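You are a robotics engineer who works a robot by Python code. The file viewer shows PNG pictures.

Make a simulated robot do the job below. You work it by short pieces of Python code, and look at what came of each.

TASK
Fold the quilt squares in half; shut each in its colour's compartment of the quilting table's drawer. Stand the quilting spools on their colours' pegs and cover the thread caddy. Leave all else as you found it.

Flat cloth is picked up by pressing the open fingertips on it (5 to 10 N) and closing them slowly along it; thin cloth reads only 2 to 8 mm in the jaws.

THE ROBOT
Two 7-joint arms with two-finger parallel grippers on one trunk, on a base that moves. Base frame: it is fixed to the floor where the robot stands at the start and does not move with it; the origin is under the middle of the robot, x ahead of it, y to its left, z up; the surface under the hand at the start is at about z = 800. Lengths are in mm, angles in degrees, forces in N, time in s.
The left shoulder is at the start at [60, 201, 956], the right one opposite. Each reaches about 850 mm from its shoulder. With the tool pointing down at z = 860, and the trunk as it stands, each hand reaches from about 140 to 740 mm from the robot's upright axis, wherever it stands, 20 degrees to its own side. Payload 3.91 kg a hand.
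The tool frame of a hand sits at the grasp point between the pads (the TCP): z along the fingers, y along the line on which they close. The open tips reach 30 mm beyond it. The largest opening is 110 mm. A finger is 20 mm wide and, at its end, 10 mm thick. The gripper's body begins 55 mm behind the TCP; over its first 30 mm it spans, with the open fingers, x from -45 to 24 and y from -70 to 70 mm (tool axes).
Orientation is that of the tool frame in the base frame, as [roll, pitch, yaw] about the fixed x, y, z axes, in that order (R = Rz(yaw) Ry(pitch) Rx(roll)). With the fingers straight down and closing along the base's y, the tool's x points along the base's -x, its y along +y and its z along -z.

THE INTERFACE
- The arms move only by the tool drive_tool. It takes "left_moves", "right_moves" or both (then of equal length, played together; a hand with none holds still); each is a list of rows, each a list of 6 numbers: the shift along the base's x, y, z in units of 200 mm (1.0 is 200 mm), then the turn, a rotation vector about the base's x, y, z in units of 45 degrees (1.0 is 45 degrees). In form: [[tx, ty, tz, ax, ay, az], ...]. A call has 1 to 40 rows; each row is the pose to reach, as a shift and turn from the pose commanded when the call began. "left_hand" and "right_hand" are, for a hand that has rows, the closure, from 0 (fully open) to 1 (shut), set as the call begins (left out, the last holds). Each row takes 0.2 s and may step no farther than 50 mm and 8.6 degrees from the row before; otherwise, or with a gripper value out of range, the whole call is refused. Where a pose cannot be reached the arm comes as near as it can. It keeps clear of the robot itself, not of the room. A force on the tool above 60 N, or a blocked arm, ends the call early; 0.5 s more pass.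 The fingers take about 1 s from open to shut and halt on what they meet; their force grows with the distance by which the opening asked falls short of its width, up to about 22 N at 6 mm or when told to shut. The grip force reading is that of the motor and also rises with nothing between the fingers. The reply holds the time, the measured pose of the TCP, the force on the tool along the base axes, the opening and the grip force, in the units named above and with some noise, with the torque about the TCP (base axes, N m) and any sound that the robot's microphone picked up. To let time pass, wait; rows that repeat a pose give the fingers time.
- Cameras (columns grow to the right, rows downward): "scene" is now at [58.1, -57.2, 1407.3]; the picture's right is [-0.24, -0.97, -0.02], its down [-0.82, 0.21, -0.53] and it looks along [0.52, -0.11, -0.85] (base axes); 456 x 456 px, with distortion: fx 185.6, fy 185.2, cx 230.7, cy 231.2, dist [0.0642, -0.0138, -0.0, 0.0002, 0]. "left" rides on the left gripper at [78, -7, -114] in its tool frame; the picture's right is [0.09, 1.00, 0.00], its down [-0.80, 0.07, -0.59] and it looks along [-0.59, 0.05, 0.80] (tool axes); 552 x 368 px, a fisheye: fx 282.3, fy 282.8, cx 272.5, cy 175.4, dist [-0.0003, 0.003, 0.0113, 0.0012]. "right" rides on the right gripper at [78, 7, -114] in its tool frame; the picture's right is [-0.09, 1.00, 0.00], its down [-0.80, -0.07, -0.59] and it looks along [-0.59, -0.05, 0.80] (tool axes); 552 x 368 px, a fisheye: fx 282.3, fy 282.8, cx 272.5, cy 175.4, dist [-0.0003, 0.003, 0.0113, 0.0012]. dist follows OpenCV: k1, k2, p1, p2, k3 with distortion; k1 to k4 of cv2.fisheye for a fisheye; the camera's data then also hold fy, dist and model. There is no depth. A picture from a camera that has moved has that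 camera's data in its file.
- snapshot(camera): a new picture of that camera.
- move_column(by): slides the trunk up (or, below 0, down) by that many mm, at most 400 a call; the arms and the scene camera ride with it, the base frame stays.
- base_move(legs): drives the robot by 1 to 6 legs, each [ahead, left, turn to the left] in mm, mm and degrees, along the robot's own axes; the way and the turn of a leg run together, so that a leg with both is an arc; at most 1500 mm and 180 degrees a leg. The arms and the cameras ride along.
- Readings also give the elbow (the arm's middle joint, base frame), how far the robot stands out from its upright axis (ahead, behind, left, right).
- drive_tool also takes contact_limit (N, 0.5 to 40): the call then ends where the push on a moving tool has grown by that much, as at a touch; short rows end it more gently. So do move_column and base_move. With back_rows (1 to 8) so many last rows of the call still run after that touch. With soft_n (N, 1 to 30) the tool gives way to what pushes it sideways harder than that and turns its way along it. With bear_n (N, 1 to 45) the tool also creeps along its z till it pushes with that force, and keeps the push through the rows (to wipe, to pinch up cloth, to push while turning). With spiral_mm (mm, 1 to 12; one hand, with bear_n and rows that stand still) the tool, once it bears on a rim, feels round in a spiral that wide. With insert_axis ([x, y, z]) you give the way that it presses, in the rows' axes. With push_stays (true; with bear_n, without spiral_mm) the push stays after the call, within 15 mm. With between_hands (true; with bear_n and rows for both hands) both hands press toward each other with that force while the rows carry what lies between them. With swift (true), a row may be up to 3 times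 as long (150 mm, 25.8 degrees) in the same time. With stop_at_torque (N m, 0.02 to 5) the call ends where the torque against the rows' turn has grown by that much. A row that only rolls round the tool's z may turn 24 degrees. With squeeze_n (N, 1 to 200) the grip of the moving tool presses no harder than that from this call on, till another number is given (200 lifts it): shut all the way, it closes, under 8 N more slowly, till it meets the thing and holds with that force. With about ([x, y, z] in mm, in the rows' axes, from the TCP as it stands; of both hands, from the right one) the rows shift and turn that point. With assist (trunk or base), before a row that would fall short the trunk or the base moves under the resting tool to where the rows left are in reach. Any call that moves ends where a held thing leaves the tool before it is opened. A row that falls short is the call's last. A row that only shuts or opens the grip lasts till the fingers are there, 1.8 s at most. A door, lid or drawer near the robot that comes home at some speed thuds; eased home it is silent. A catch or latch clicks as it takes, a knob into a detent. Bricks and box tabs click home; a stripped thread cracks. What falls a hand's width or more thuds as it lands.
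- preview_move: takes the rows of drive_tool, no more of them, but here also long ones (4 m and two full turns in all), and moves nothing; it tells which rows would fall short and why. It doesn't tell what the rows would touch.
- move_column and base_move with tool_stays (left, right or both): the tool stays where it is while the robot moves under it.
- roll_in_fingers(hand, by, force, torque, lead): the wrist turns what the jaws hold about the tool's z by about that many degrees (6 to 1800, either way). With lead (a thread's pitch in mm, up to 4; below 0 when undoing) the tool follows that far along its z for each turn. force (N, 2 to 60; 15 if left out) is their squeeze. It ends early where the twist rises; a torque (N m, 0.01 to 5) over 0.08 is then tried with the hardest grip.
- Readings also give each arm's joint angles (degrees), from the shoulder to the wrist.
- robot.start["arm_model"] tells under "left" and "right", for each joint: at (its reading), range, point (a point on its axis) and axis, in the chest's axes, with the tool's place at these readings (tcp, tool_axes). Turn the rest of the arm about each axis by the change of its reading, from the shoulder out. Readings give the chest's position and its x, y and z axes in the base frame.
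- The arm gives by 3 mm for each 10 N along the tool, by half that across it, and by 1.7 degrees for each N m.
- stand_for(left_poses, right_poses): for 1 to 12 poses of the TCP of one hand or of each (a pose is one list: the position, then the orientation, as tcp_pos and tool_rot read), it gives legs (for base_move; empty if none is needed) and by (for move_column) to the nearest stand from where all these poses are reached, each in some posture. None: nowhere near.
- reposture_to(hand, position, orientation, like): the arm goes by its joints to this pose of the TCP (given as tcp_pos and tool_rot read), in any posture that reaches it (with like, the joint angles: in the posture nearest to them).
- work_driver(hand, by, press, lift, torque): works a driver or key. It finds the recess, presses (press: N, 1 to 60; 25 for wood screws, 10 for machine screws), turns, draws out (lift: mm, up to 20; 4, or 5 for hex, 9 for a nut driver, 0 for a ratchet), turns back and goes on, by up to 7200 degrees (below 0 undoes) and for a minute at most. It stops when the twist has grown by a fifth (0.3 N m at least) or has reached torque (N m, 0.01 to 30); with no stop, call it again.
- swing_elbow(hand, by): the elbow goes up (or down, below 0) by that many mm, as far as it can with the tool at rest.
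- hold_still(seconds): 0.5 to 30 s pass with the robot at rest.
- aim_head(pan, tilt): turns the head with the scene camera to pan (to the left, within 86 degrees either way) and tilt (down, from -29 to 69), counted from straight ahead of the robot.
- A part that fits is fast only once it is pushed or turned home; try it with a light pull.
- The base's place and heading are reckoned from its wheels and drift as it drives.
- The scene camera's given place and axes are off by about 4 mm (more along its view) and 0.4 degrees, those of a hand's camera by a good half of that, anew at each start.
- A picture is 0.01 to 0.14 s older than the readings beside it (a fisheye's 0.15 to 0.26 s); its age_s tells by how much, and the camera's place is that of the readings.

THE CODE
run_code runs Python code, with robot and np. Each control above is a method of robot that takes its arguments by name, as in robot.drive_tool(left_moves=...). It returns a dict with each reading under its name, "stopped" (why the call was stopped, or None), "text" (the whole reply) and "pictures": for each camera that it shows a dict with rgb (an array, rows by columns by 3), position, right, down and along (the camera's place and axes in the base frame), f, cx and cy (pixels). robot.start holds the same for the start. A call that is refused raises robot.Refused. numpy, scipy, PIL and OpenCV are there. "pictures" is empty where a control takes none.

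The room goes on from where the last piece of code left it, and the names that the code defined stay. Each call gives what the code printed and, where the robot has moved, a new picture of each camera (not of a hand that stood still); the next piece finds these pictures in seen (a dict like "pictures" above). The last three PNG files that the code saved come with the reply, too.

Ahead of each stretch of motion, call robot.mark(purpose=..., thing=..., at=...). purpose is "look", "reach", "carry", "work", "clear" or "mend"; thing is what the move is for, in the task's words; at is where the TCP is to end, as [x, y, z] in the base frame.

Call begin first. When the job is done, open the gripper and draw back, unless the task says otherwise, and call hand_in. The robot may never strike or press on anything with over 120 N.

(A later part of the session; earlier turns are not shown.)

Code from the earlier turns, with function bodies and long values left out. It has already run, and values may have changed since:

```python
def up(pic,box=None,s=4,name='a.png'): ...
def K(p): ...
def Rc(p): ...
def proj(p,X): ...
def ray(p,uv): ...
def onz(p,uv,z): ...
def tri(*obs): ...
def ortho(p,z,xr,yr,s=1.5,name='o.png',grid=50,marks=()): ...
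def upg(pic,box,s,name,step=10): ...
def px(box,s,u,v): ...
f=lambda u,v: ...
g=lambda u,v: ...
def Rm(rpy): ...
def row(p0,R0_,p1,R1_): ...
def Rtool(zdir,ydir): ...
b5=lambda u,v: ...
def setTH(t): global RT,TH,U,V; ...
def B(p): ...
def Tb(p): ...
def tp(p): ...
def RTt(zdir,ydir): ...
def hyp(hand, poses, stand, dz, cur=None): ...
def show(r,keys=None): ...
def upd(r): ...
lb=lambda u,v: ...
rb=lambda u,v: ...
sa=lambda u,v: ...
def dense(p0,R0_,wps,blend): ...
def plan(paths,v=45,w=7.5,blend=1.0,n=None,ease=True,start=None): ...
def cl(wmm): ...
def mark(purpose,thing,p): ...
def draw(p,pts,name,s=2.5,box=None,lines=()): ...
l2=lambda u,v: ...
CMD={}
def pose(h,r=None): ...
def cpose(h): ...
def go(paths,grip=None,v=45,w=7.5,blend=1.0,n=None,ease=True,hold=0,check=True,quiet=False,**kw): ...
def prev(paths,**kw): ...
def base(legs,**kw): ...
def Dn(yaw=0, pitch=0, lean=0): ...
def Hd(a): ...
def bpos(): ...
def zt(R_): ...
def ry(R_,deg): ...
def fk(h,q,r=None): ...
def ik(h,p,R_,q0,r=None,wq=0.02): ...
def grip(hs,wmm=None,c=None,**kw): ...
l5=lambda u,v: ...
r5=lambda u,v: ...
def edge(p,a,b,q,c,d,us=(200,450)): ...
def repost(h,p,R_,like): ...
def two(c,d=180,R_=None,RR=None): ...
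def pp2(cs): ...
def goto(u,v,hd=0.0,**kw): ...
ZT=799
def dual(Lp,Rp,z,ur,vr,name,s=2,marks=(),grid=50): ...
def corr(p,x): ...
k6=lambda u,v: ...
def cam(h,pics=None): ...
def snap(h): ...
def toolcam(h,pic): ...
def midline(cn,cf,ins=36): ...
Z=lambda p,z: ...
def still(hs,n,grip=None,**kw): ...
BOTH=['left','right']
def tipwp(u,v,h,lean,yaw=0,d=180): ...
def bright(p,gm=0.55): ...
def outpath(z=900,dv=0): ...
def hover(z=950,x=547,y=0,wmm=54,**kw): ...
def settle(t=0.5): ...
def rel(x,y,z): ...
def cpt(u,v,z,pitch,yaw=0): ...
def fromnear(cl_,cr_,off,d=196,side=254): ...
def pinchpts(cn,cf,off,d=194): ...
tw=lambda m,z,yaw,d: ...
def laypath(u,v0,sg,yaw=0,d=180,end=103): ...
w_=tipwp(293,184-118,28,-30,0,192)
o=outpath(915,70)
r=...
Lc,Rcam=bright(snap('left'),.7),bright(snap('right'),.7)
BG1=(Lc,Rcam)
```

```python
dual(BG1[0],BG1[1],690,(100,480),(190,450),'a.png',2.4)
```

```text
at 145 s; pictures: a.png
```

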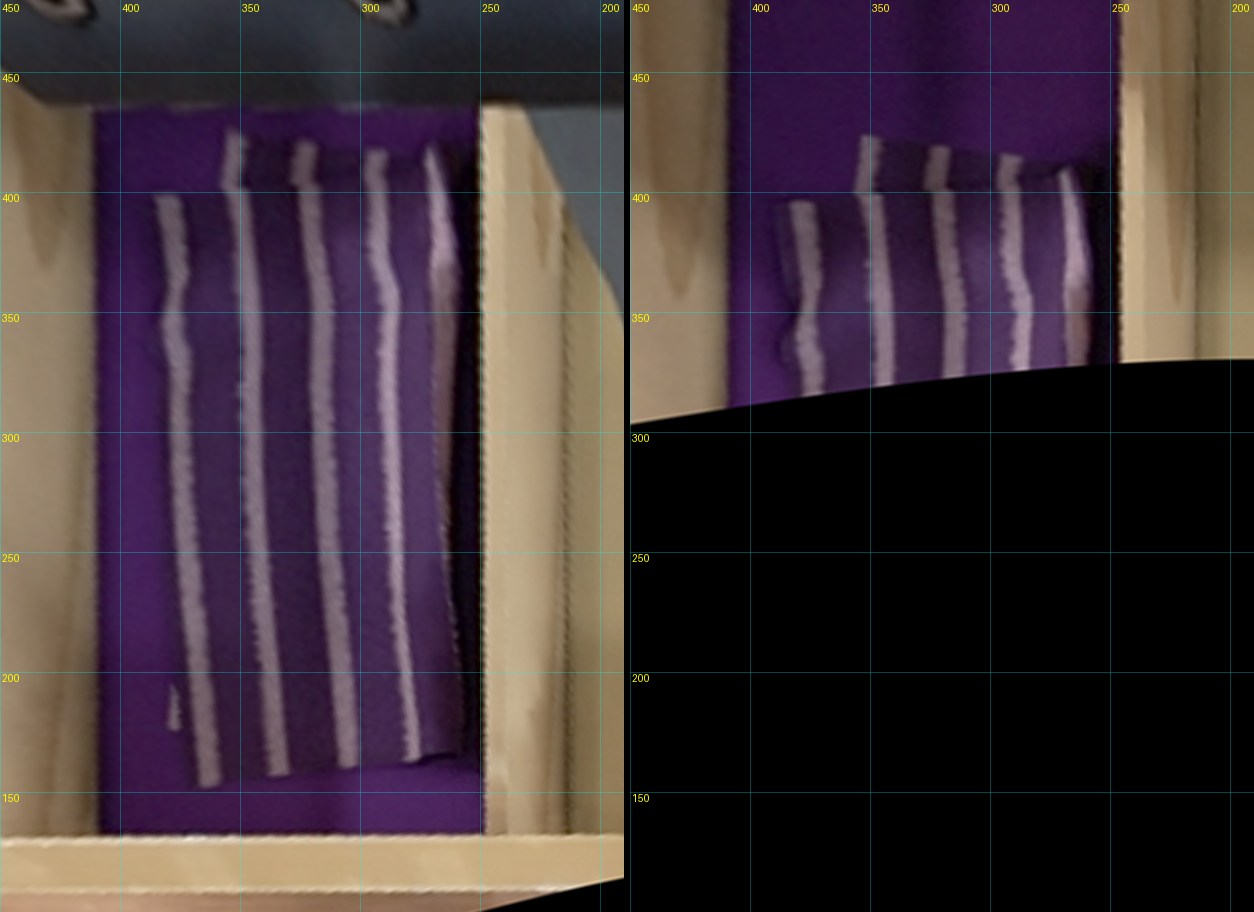

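```python
b=bpos()
mark('mend','purple quilt square',[378,325,720])
pth={'left':[(np.array([230,260,900.]),Dn()),(np.array([372,322,830.]),Dn()),(np.array([378,325,738.]),Dn())],
     'right':[(rel(570,-150,980),Dn()),(rel(540,-230,1020),Dn()),(rel(540,-230,1020),Dn())]}
r=go(pth,grip={'left':cl(3),'right':cl(54)},v=38);CMD.clear()
r=go({'left':[(np.array([378,325,728.]),Dn())]},n=1,hold=5,bear_n=3)
Lc=bright(snap('left'),.6);ortho(Lc,690,(250,480),(190,450),3.5,'a.png')
```

```text
left: uvz [377.2 322.7 737.6] rpy [ 1.798e+02 -1.000e-01  1.799e+02] F [0.9 0.6 0.3] w 3.3 g 0.0 q [-2.9, 79.1, -14.8, 67.9, -10.2, 33.8, 8.3]
right: uvz [ 354.6  -93.9 1022.8] rpy [-179.9    0.2 -179.9] F [0.8 0.6 0. ] w 53.7 g 0.0 q [-1.6, 39.3, -2.1, 83.1, -22.0, 59.2, 11.5]
base uv [-184.6  136.5] hd 0.2 trunk [-570.0, 20.0] t 147.7
stopped: None
left joints allow a turn about the tool's z of: [210.0, -200.0]
right joints allow a turn about the tool's z of: [210.0, -200.0]
stops so far: 1, the hardest at 73 N
left: uvz [379.5 323.9 722.7] rpy [179.7  -0.  179.8] F [-0.4  0.2 -0.1] w 3.3 g 0.1 q [-1.9, 81.4, -14.8, 65.8, -10.3, 33.3, 8.0]
right: uvz [ 354.7  -93.9 1022.7] rpy [-179.9    0.2 -179.9] F [0.6 0.7 0. ] w 53.7 g 0.1 q [-1.6, 39.3, -2.0, 83.1, -22.0, 59.2, 11.5]
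base uv [-184.6  136.5] hd 0.2 trunk [-570.0, 20.0] t 149.4
stopped: None
left_mean force: [0.32, -0.23, -0.16]
right_mean force: [0.02, 0.06, 0.02]
left joints allow a turn about the tool's z of: [210.0, -200.0]
stops so far: 1, the hardest at 73 N
at 149 s; pictures: scene, right, left, a.png
```

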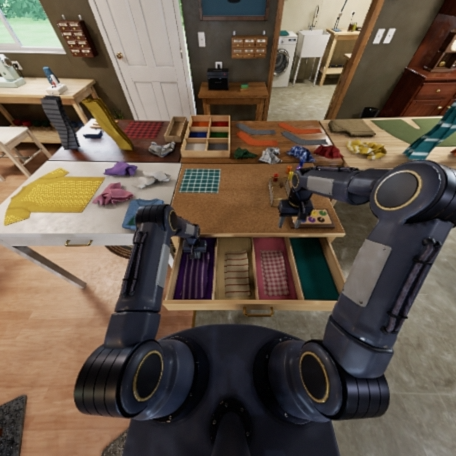

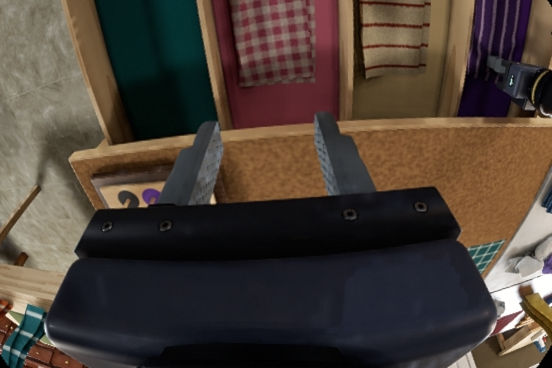

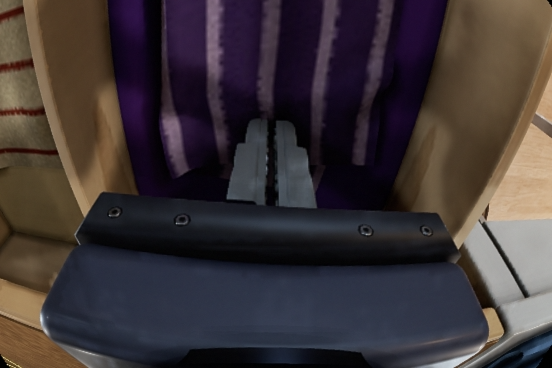

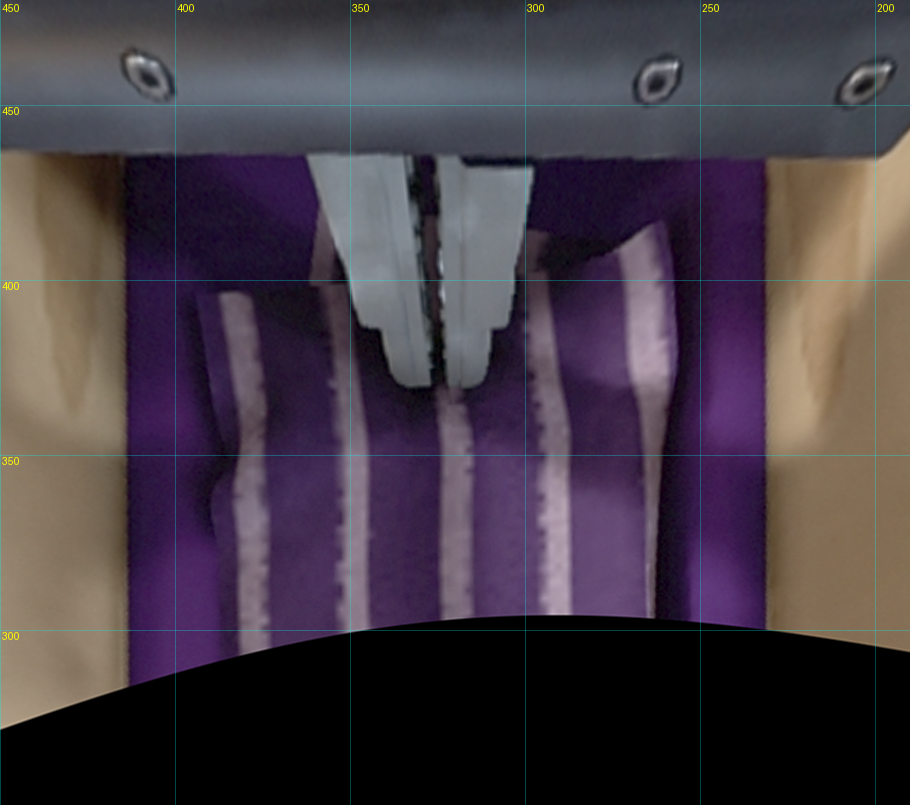

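```python
r=still('left',4,bear_n=3)
if r['left_contact_force'][2]>1.5:
    p,R_=pose('left')
    r=go({'left':[(p+[7,-16,0],R_)]},v=4,bear_n=3,hold=1)
Lc=bright(snap('left'),.6);ortho(Lc,690,(250,480),(190,450),3.5,'a.png')
up(bright(snap('right'),.6),(440,0,552,130),8,'b.png')
```

```text
left: uvz [379.3 324.5 718. ] rpy [ 1.798e+02 -1.000e-01  1.799e+02] F [-0.   0.1  0.4] w 3.3 g 0.0 q [-1.6, 82.0, -14.7, 65.2, -10.3, 33.2, 7.9]
right: uvz [ 354.7  -93.9 1022.7] rpy [-179.9    0.2 -179.9] F [-0.4 -0.  -0.5] w 53.7 g 0.1 q [-1.6, 39.3, -2.0, 83.1, -22.0, 59.2, 11.5]
base uv [-184.6  136.5] hd 0.2 trunk [-570.0, 20.0] t 150.7
stopped: None
left_mean force: [-0.03, 0.03, 0.02]
right_mean force: [-0.34, -0.27, 0.21]
left joints allow a turn about the tool's z of: [210.0, -200.0]
stops so far: 1, the hardest at 73 N
at 151 s; pictures: scene, left, a.png, b.png
```

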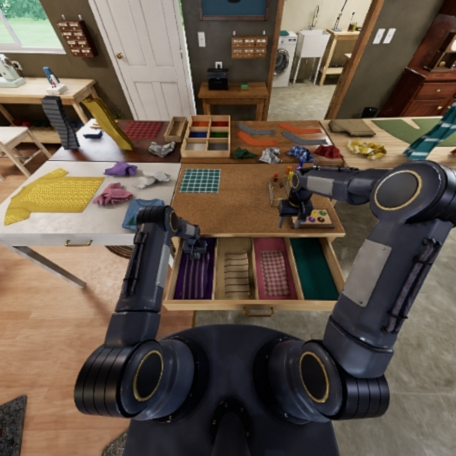

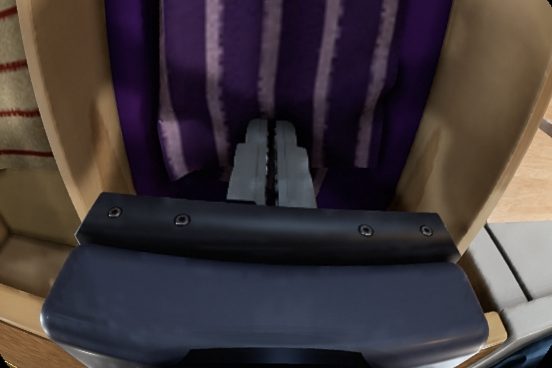

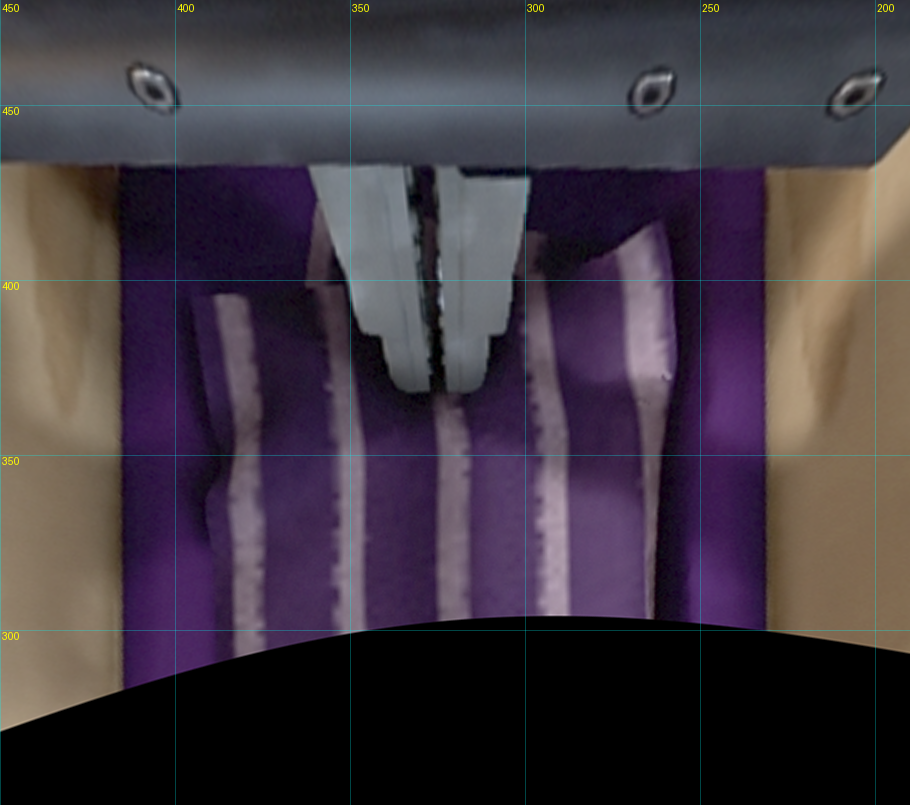

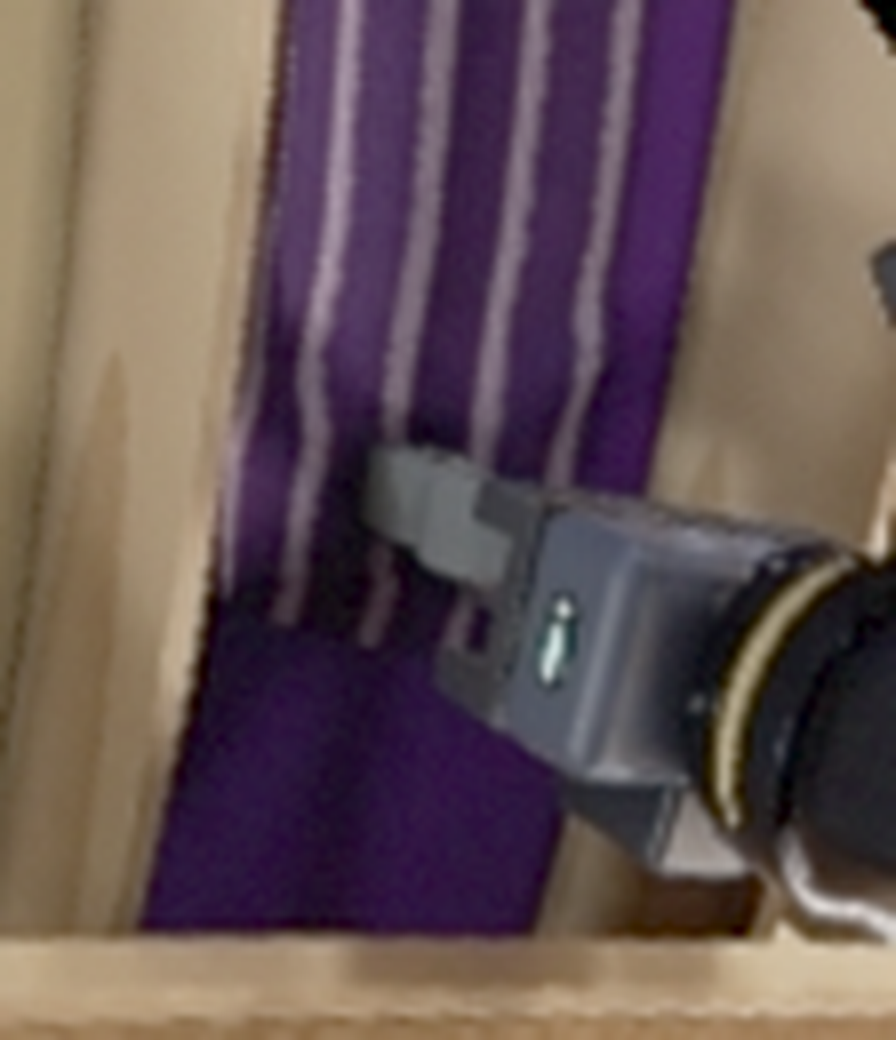

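```python
r=still('left',4,bear_n=3.5)
if r['left_contact_force'][2]>1.5:
    p,R_=pose('left')
    r=go({'left':[(p+[7,-16,0],R_)]},v=4,bear_n=3,hold=1)
Lc=bright(snap('left'),.6);ortho(Lc,686,(250,480),(190,450),3.5,'a.png')
ortho(bright(snap('right'),.6),686,(150,480),(190,450),2.5,'b.png')
```

```text
left: uvz [380.  324.2 717. ] rpy [179.7  -0.  179.9] F [0.6 0.3 3.6] w 3.3 g 0.0 q [-1.5, 82.3, -14.8, 65.0, -10.3, 33.0, 7.9]
right: uvz [ 354.4  -93.9 1022.7] rpy [-179.9    0.2 -179.9] F [-0.1  0.4  0. ] w 53.7 g 0.1 q [-1.6, 39.3, -2.0, 83.1, -22.0, 59.2, 11.5]
base uv [-184.6  136.5] hd 0.2 trunk [-570.0, 20.0] t 151.6
stopped: None
left_mean force: [0.41, 0.23, 1.72]
right_mean force: [0.34, 0.0, -0.33]
left joints allow a turn about the tool's z of: [210.0, -200.0]
stops so far: 1, the hardest at 73 N
left: uvz [385.4 307.2 717.6] rpy [ 1.797e+02 -1.000e-01  1.799e+02] F [-1.1  0.1  1.7] w 3.3 g 0.1 q [-3.0, 83.7, -14.7, 62.6, -9.9, 34.7, 9.3]
right: uvz [ 354.7  -93.9 1022.6] rpy [-1.799e+02  1.000e-01 -1.799e+02] F [-0.7 -0.3  0.4] w 53.7 g 0.1 q [-1.6, 39.3, -2.0, 83.0, -21.9, 59.3, 11.5]
base uv [-184.6  136.5] hd 0.2 trunk [-570.0, 20.0] t 153.3
stopped: None
left joints allow a turn about the tool's z of: [210.0, -200.0]
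stops so far: 1, the hardest at 73 N
at 153 s; pictures: scene, left, a.png, b.png
```

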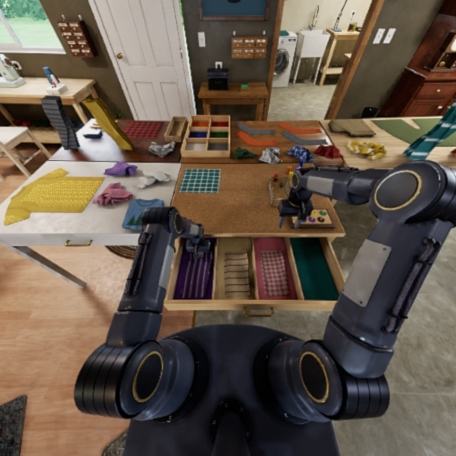

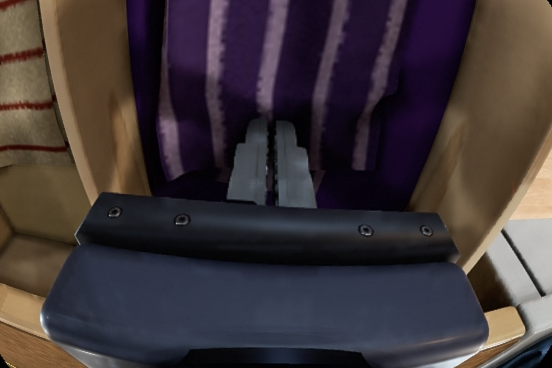

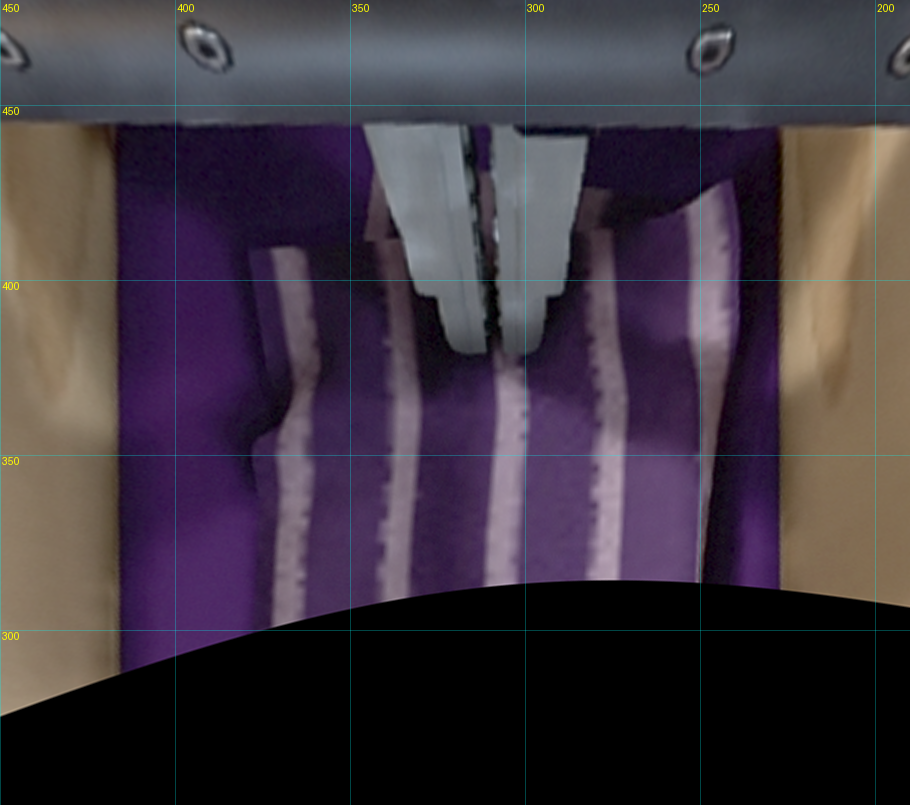

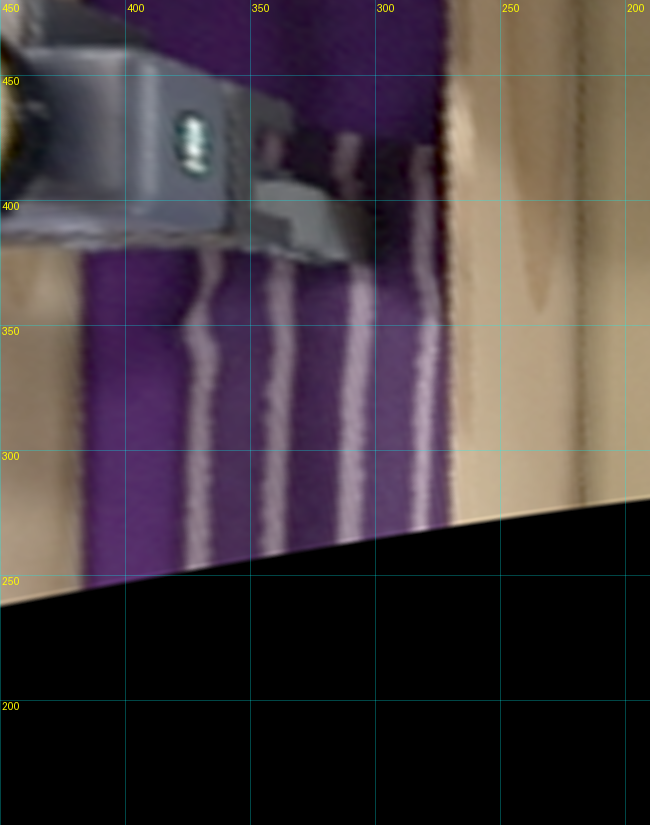

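```python
p,R_=pose('left')
r=go({'left':[(p+[-14,6,0],R_)]},v=5,bear_n=3)
CMD.clear();p,R_=pose('left')
pth={'left':[(p+[0,0,30],Dn()),(np.array([385,365,790.]),Dn(0,12)),(np.array([385,375,790.]),Dn(0,18))],
     'right':[(rel(500,-170,1000),Dn()),(np.array([215,200,900.]),Dn()),(np.array([200,270,830.]),Dn())]}
print(prev(pth))
print(prev({'left':pth['left']+[cpt(386,385,687,18),cpt(408,358,687,18)],'right':pth['right']+[(np.array([200,275,717.]),Dn())]*2}))
```

```text
left: uvz [372.6 313.9 716.1] rpy [1.799e+02 1.000e-01 1.798e+02] F [ 0.7 -0.1  3.4] w 3.3 g 0.0 q [-3.0, 82.2, -15.0, 66.8, -10.1, 31.7, 9.2]
right: uvz [ 354.6  -93.9 1022.7] rpy [-179.9    0.2 -179.9] F [ 0.4 -1.1 -1.1] w 53.7 g 0.0 q [-1.6, 39.3, -2.0, 83.0, -21.9, 59.3, 11.5]
base uv [-184.6  136.5] hd 0.2 trunk [-570.0, 20.0] t 154.7
stopped: None
left joints allow a turn about the tool's z of: [210.0, -200.0]
stops so far: 1, the hardest at 73 N
every row is in reach
every row is in reach
at 155 s; pictures: scene, left
```

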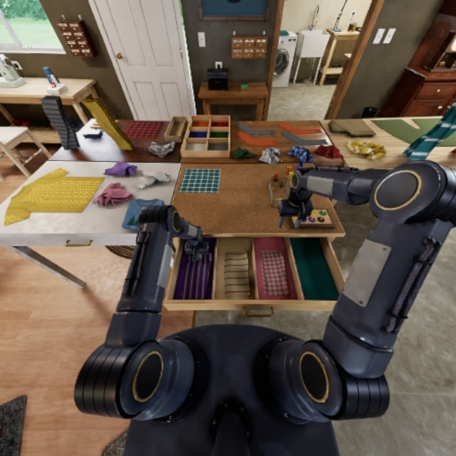

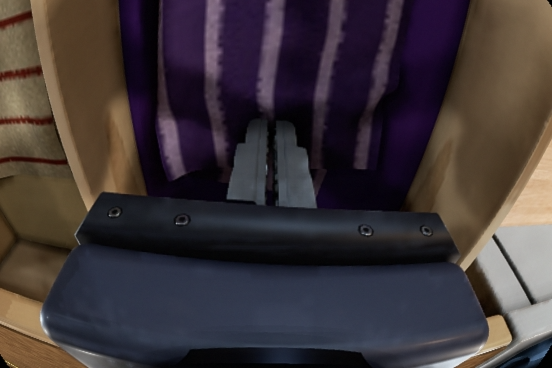

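```python
mark('mend','purple quilt square',[200,275,717])
pth['left'][1]=(np.array([375,365,775.]),Dn(0,12));pth['left'][2]=(np.array([375,378,770.]),Dn(0,18))
pth['right'][2]=(np.array([200,275,790.]),Dn())
r=go(pth,grip={'right':cl(14)},v=38,hold=1);CMD.clear()
Lc,Rcam=bright(snap('left'),.55),bright(snap('right'),.55)
dual(Lc,Rcam,686,(100,480),(190,450),'a.png',2.5)
```

```text
left: uvz [373.6 376.6 768.4] rpy [-179.6   17.9 -179.7] F [0.2 0.5 0. ] w 3.3 g 0.1 q [0.1, 68.8, -17.6, 87.3, -13.0, 4.7, 6.0]
right: uvz [200.5 276.9 789.1] rpy [ 179.9    0.  -179.9] F [-0.5 -0.6  0.1] w 13.3 g 0.1 q [-41.6, 81.7, -3.0, 82.0, -23.1, 31.7, 62.2]
base uv [-184.6  136.5] hd 0.2 trunk [-570.0, 20.0] t 158.7
stopped: None
left joints allow a turn about the tool's z of: [230.0, -240.0]
right joints allow a turn about the tool's z of: [160.0, -260.0]
stops so far: 1, the hardest at 73 N
at 159 s; pictures: scene, right, left, a.png
```

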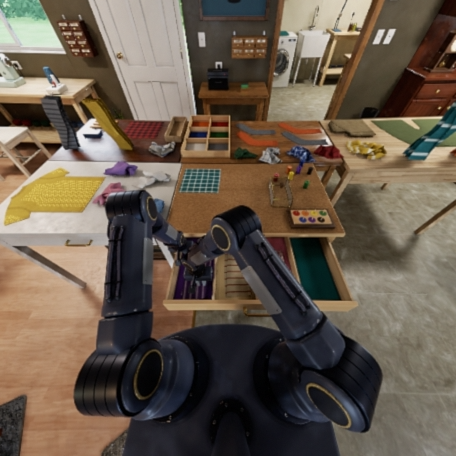

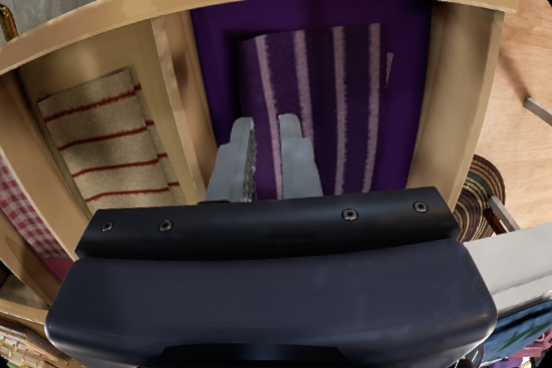

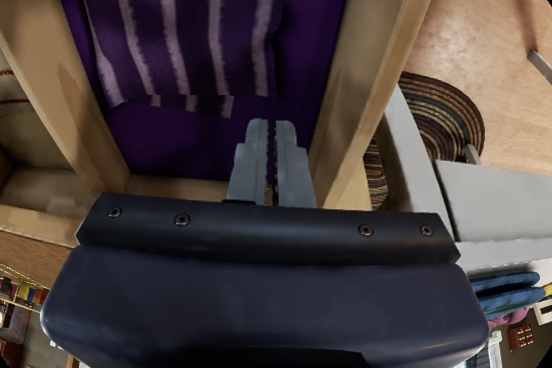

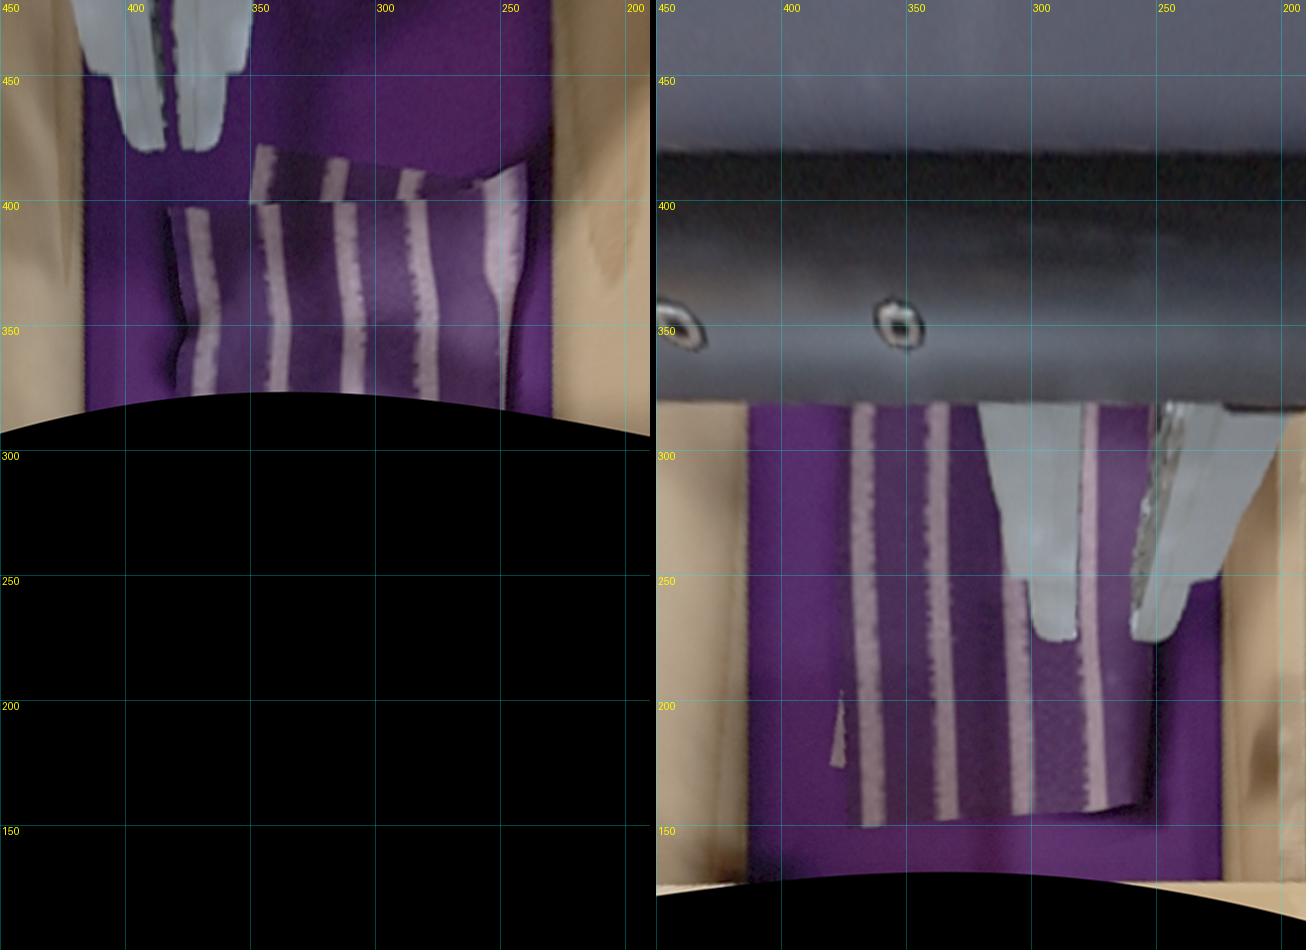

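```python
def cpt2(u,v,z,pitch,lean,yaw=0):
    R_=Dn(yaw,pitch,lean);return (np.array([u,v,z],float)-R_.apply([10,0,30]),R_)
r=go({'left':[cpt2(388,384,694,18,-3)],'right':[(np.array([197,279,726.]),Dn())]},v=20,hold=1);CMD.clear()
Lc=bright(snap('left'),.55);ortho(Lc,686,(320,450),(300,430),7,'b.png',10)
p,R_=pose('left');print(p+R_.apply([10,0,30]))
```

```text
left: uvz [388.4 383.5 726.4] rpy [176.9  17.8 179.2] F [ 0.5 -0.3  0.3] w 3.3 g 0.1 q [-1.0, 77.2, -21.4, 79.4, -12.0, 4.8, 7.8]
right: uvz [196.7 275.9 728.2] rpy [ 179.9    0.  -179.9] F [0.3 0.3 0.6] w 13.3 g 0.0 q [-40.9, 90.8, -4.5, 76.7, -23.3, 27.5, 62.5]
base uv [-184.6  136.5] hd 0.2 trunk [-570.0, 20.0] t 160.0
stopped: None
left joints allow a turn about the tool's z of: [230.0, -240.0]
right joints allow a turn about the tool's z of: [150.0, -260.0]
stops so far: 1, the hardest at 73 N
[388.09929679 385.15460707 694.82096354]
at 160 s; pictures: scene, right, left, b.png
```

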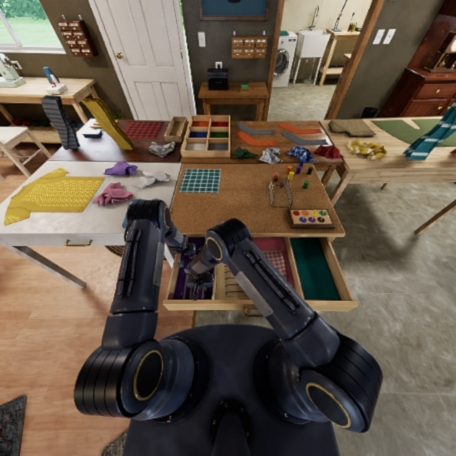

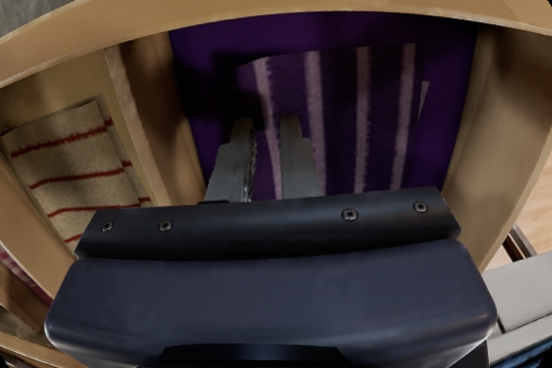

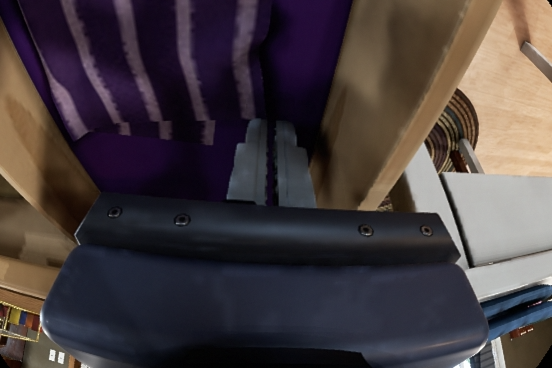

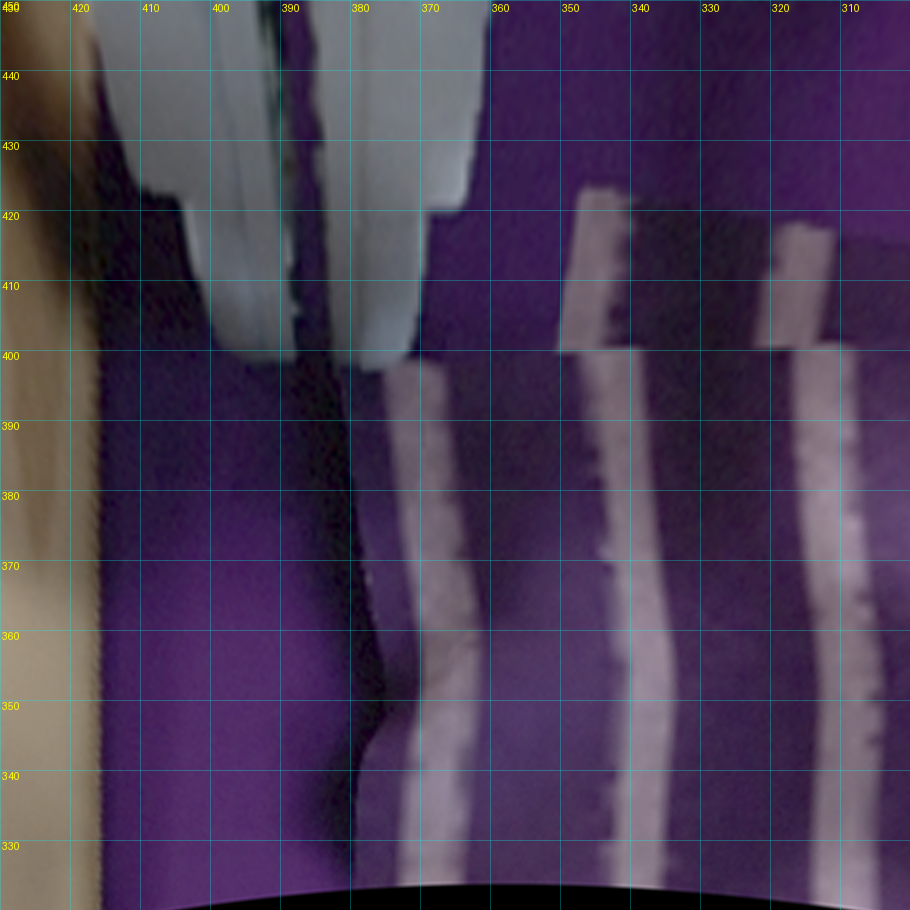

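```python
r=go({'left':[cpt2(389,383.5,686,18,-3)],'right':[(np.array([197,277,718.]),Dn())]},n=2,ease=False,hold=4,bear_n=4)
if r['stopped'] is None and min(r['left_contact_force'][2],r['right_contact_force'][2])>2:
    pL,RL=pose('left');pR,RR=pose('right')
    r=go({'left':[(pL+[7,-12,0],RL),(pL+[13,-25,0],RL)],'right':[(pR,RR),(pR,RR)]},v=4,bear_n=4,hold=1)
Lc,Rcam=bright(snap('left'),.55),bright(snap('right'),.55)
dual(Lc,Rcam,686,(100,480),(190,450),'a.png',2.5)
```

```text
left: uvz [389.9 381.7 718.7] rpy [176.9  17.9 179.2] F [-1.5  1.5  4.5] w 3.1 g 0.0 q [-0.6, 78.8, -21.3, 77.7, -11.9, 4.8, 7.9]
right: uvz [197.2 277.3 715.6] rpy [-179.9   -0.3  179.8] F [ 0.1 -2.   4.5] w 13.7 g 0.0 q [-40.8, 92.8, -4.7, 74.6, -23.0, 27.9, 62.6]
base uv [-184.6  136.5] hd 0.2 trunk [-570.0, 20.0] t 161.4
stopped: None
left_mean force: [-0.51, 1.13, 5.45]
right_mean force: [-0.85, -1.07, 6.68]
left joints allow a turn about the tool's z of: [230.0, -240.0]
right joints allow a turn about the tool's z of: [150.0, -260.0]
stops so far: 1, the hardest at 73 N
left: uvz [402.5 355.3 717.6] rpy [176.8  17.9 179. ] F [-0.5  0.5  4. ] w 3.1 g 0.1 q [-3.9, 80.9, -22.1, 74.9, -10.4, 7.1, 10.0]
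right: uvz [197.3 277.2 715.7] rpy [-179.9   -0.3  179.8] F [-1.   0.2  4. ] w 13.7 g 0.1 q [-40.8, 92.8, -4.7, 74.6, -23.0, 27.9, 62.6]
base uv [-184.6  136.5] hd 0.2 trunk [-570.0, 20.0] t 163.7
stopped: None
left joints allow a turn about the tool's z of: [230.0, -200.0]
right joints allow a turn about the tool's z of: [150.0, -260.0]
stops so far: 1, the hardest at 73 N
at 164 s; pictures: scene, right, left, a.png
```

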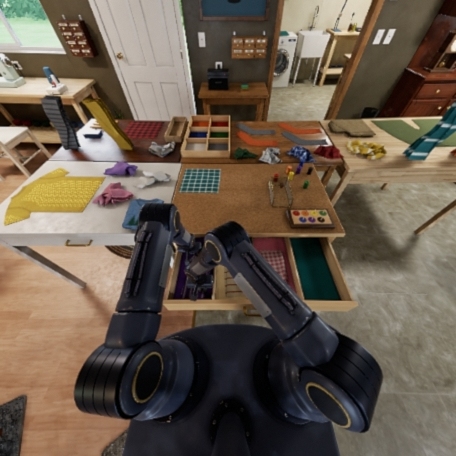

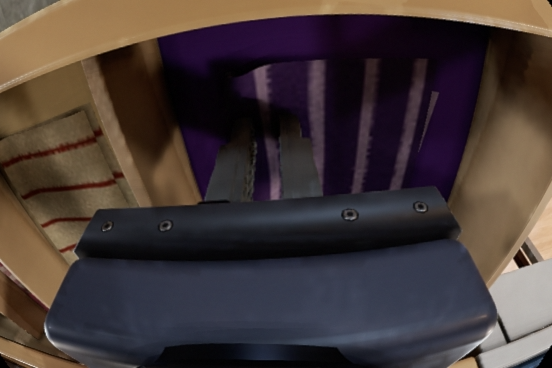

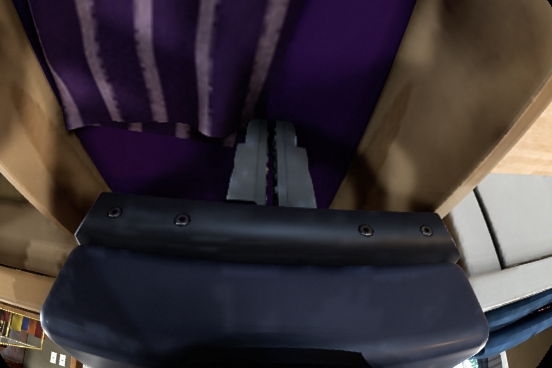

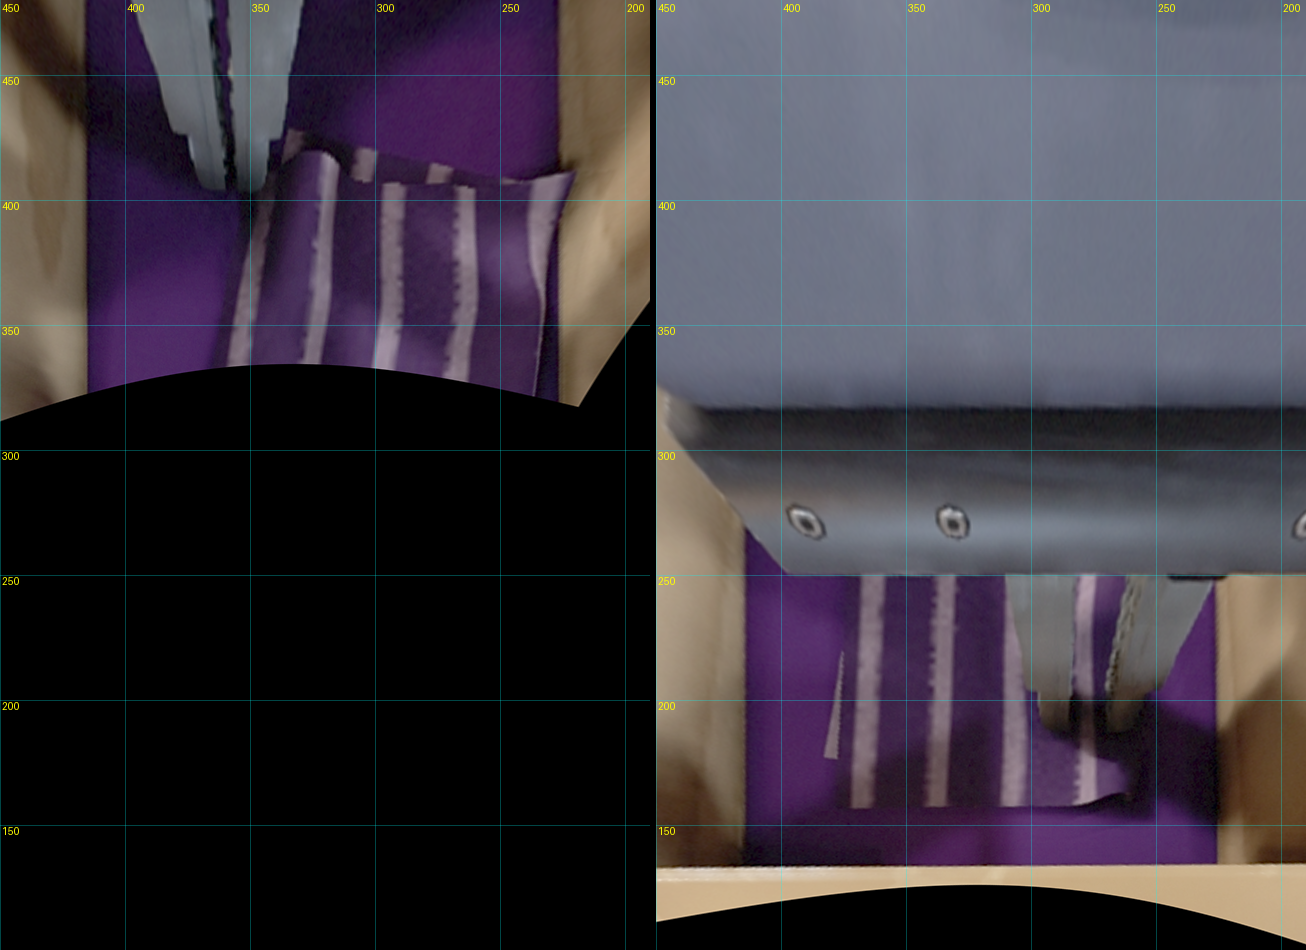

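```python
pL,RL=pose('left');pR,RR=pose('right')
r=go({'left':[(pL+[6,-5,0],RL)],'right':[(pR,RR)]},v=4,bear_n=4,hold=1)
CMD.clear();pL,RL=pose('left');pR,RR=pose('right')
mark('clear','purple quilt square',[385,350,800])
r=go({'left':[(pL+[-3,0,25],RL),(np.array([385,345,800.]),Dn(0,12))],'right':[(pR+[0,0,25],RR),(np.array([200,275,815.]),Dn())]},v=25,hold=1);CMD.clear()
Lc,Rcam=bright(snap('left'),.55),bright(snap('right'),.55)
dual(Lc,Rcam,686,(100,480),(190,450),'a.png',2.5)
```

```text
left: uvz [408.3 351.6 718. ] rpy [176.8  17.9 179.1] F [-0.9 -0.2  2.6] w 2.9 g 0.0 q [-4.3, 81.4, -22.1, 73.5, -10.1, 8.3, 10.3]
right: uvz [197.2 277.3 715.7] rpy [-179.9   -0.3  179.8] F [ 0.1 -0.9  2.6] w 13.7 g 0.0 q [-40.9, 92.8, -4.7, 74.6, -23.0, 27.9, 62.6]
base uv [-184.6  136.5] hd 0.2 trunk [-570.0, 20.0] t 164.7
stopped: None
left joints allow a turn about the tool's z of: [230.0, -180.0]
right joints allow a turn about the tool's z of: [150.0, -260.0]
stops so far: 1, the hardest at 73 N
left: uvz [385.  344.8 798.7] rpy [179.8  12.  179.7] F [ 0.5 -0.6  0.5] w 3.0 g 0.0 q [-5.7, 67.6, -18.2, 82.9, -10.4, 18.2, 7.3]
right: uvz [197.5 278.3 816.7] rpy [-179.7    0.3  179.9] F [-0.6  0.2  0.1] w 13.7 g 0.0 q [-43.6, 78.0, -3.5, 84.1, -21.3, 33.5, 62.1]
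base uv [-184.6  136.5] hd 0.2 trunk [-570.0, 20.0] t 166.4
stopped: None
left joints allow a turn about the tool's z of: [220.0, -170.0]
right joints allow a turn about the tool's z of: [160.0, -260.0]
stops so far: 1, the hardest at 73 N
at 166 s; pictures: scene, right, left, a.png
```

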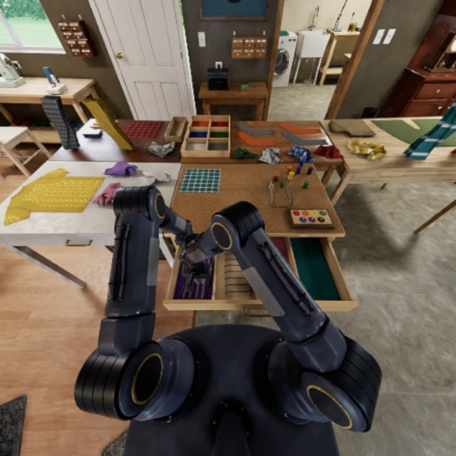

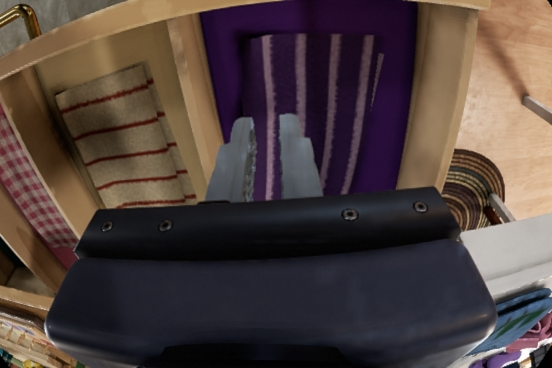

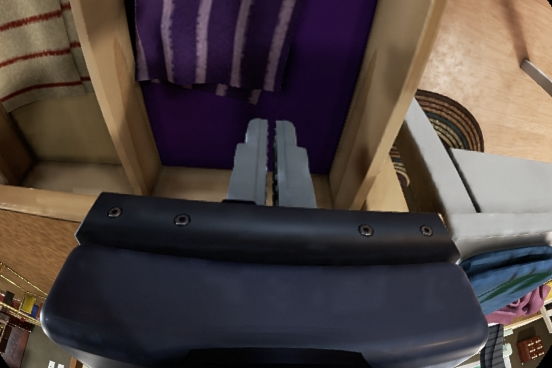

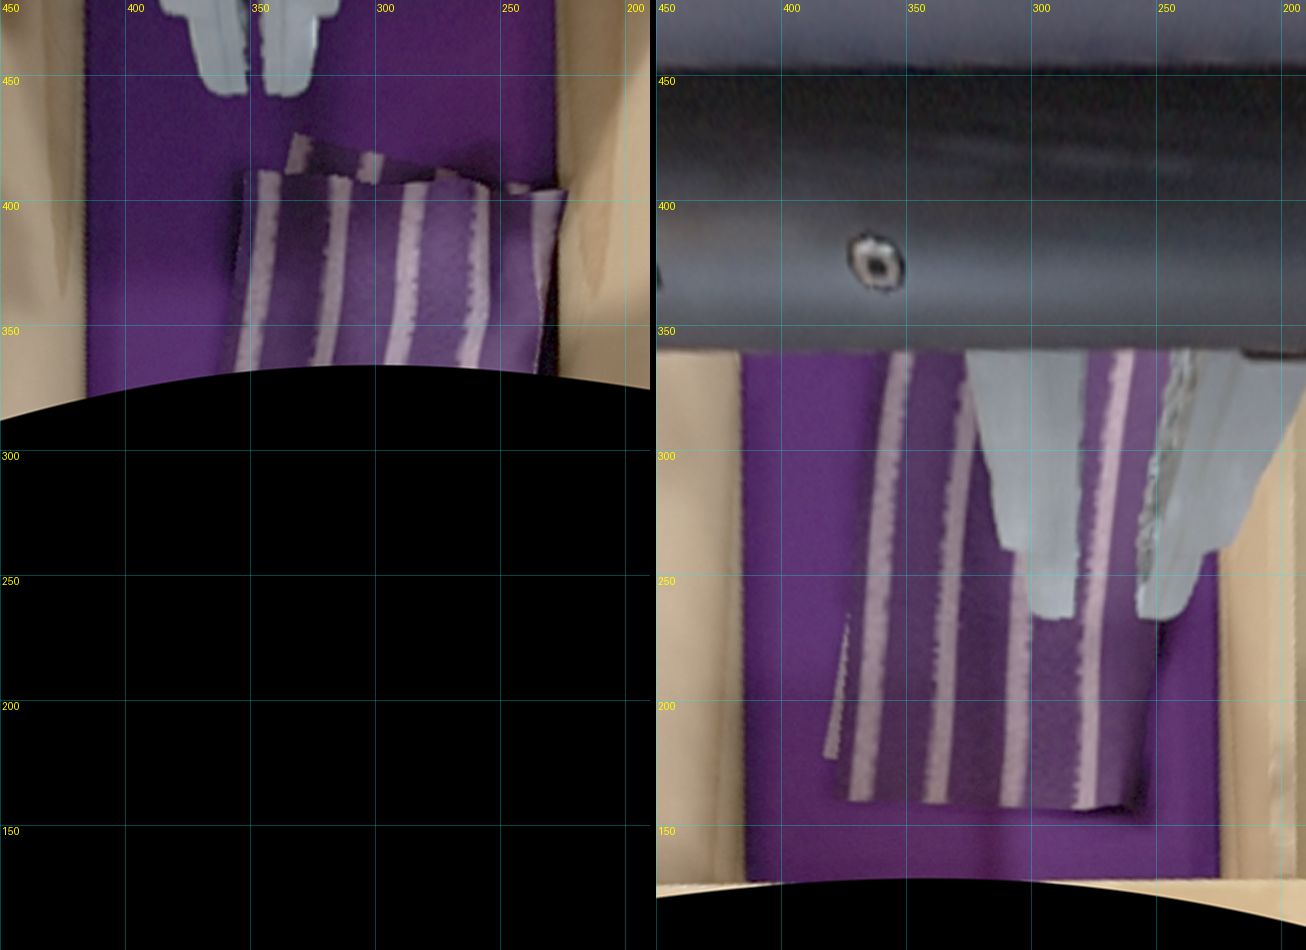

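```python
b=bpos()
mark('reach','teal quilt square',[820,351,832])
pth={'left':[(np.array([385,335,900.]),Dn(0,14)),(rel(665,51,935),Dn(b[2],15))],'right':[(np.array([215,160,930.]),Dn()),(rel(520,-190,1010),Dn(b[2]))]}
r=go(pth,grip={'left':cl(6),'right':cl(54)},v=42);CMD.clear()
r=goto(98,300);r=settle()
Lc=snap('left');ortho(Lc,ZT+2,(740,1100),(150,550),2.4,'a.png')
```

```text
left: uvz [480.4 190.6 934.8] rpy [179.8  15.  180. ] F [ 0.6 -0.6 -0.2] w 6.5 g 0.1 q [-22.9, 69.6, -19.3, 57.0, -7.5, 45.5, 19.7]
right: uvz [ 337.3  -54.7 1007.6] rpy [ 179.5   -0.4 -179.6] F [ 0.3 -0.7  1. ] w 53.6 g 0.1 q [-5.7, 39.9, -2.5, 87.8, -21.8, 55.8, 16.4]
base uv [-184.6  136.5] hd 0.2 trunk [-570.0, 20.0] t 169.8
stopped: None
left joints allow a turn about the tool's z of: [210.0, -180.0]
right joints allow a turn about the tool's z of: [210.0, -210.0]
stops so far: 1, the hardest at 73 N
left: uvz [767.9 351.  936.8] rpy [-179.9   15.3 -179.5] F [-0.6  0.3 -0.7] w 6.5 g 0.0 q [-27.4, 64.2, -20.9, 65.6, -8.6, 42.4, 22.4]
right: uvz [ 627.2  105.8 1007.2] rpy [ 179.9   -0.2 -179.3] F [-0.3  0.3  1. ] w 53.6 g 0.1 q [-6.0, 33.7, -2.8, 94.4, -22.2, 53.9, 16.7]
base uv [102.9 291.6] hd 0.2 trunk [-570.0, 20.0] t 172.6
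stopped: None
stops so far: 1, the hardest at 73 N
left: uvz [775.  348.8 941.3] rpy [-179.9   15.7 -179.5] F [-0.1  0.1  1.1] w 6.5 g 0.1 q [-27.7, 63.7, -21.0, 65.5, -8.7, 42.1, 22.4]
right: uvz [ 627.7  104.  1006.4] rpy [ 179.8   -0.3 -179.4] F [-0.7 -1.2  0.5] w 53.6 g 0.1 q [-6.2, 33.1, -2.8, 95.5, -22.3, 53.4, 17.1]
base uv [102.9 290.7] hd 0.6 trunk [-570.0, 20.0] t 173.1
stopped: None
left_mean force: [0.33, -0.23, 0.03]
right_mean force: [0.24, 0.03, -0.01]
stops so far: 1, the hardest at 73 N
at 173 s; pictures: scene, right, left, a.png
```

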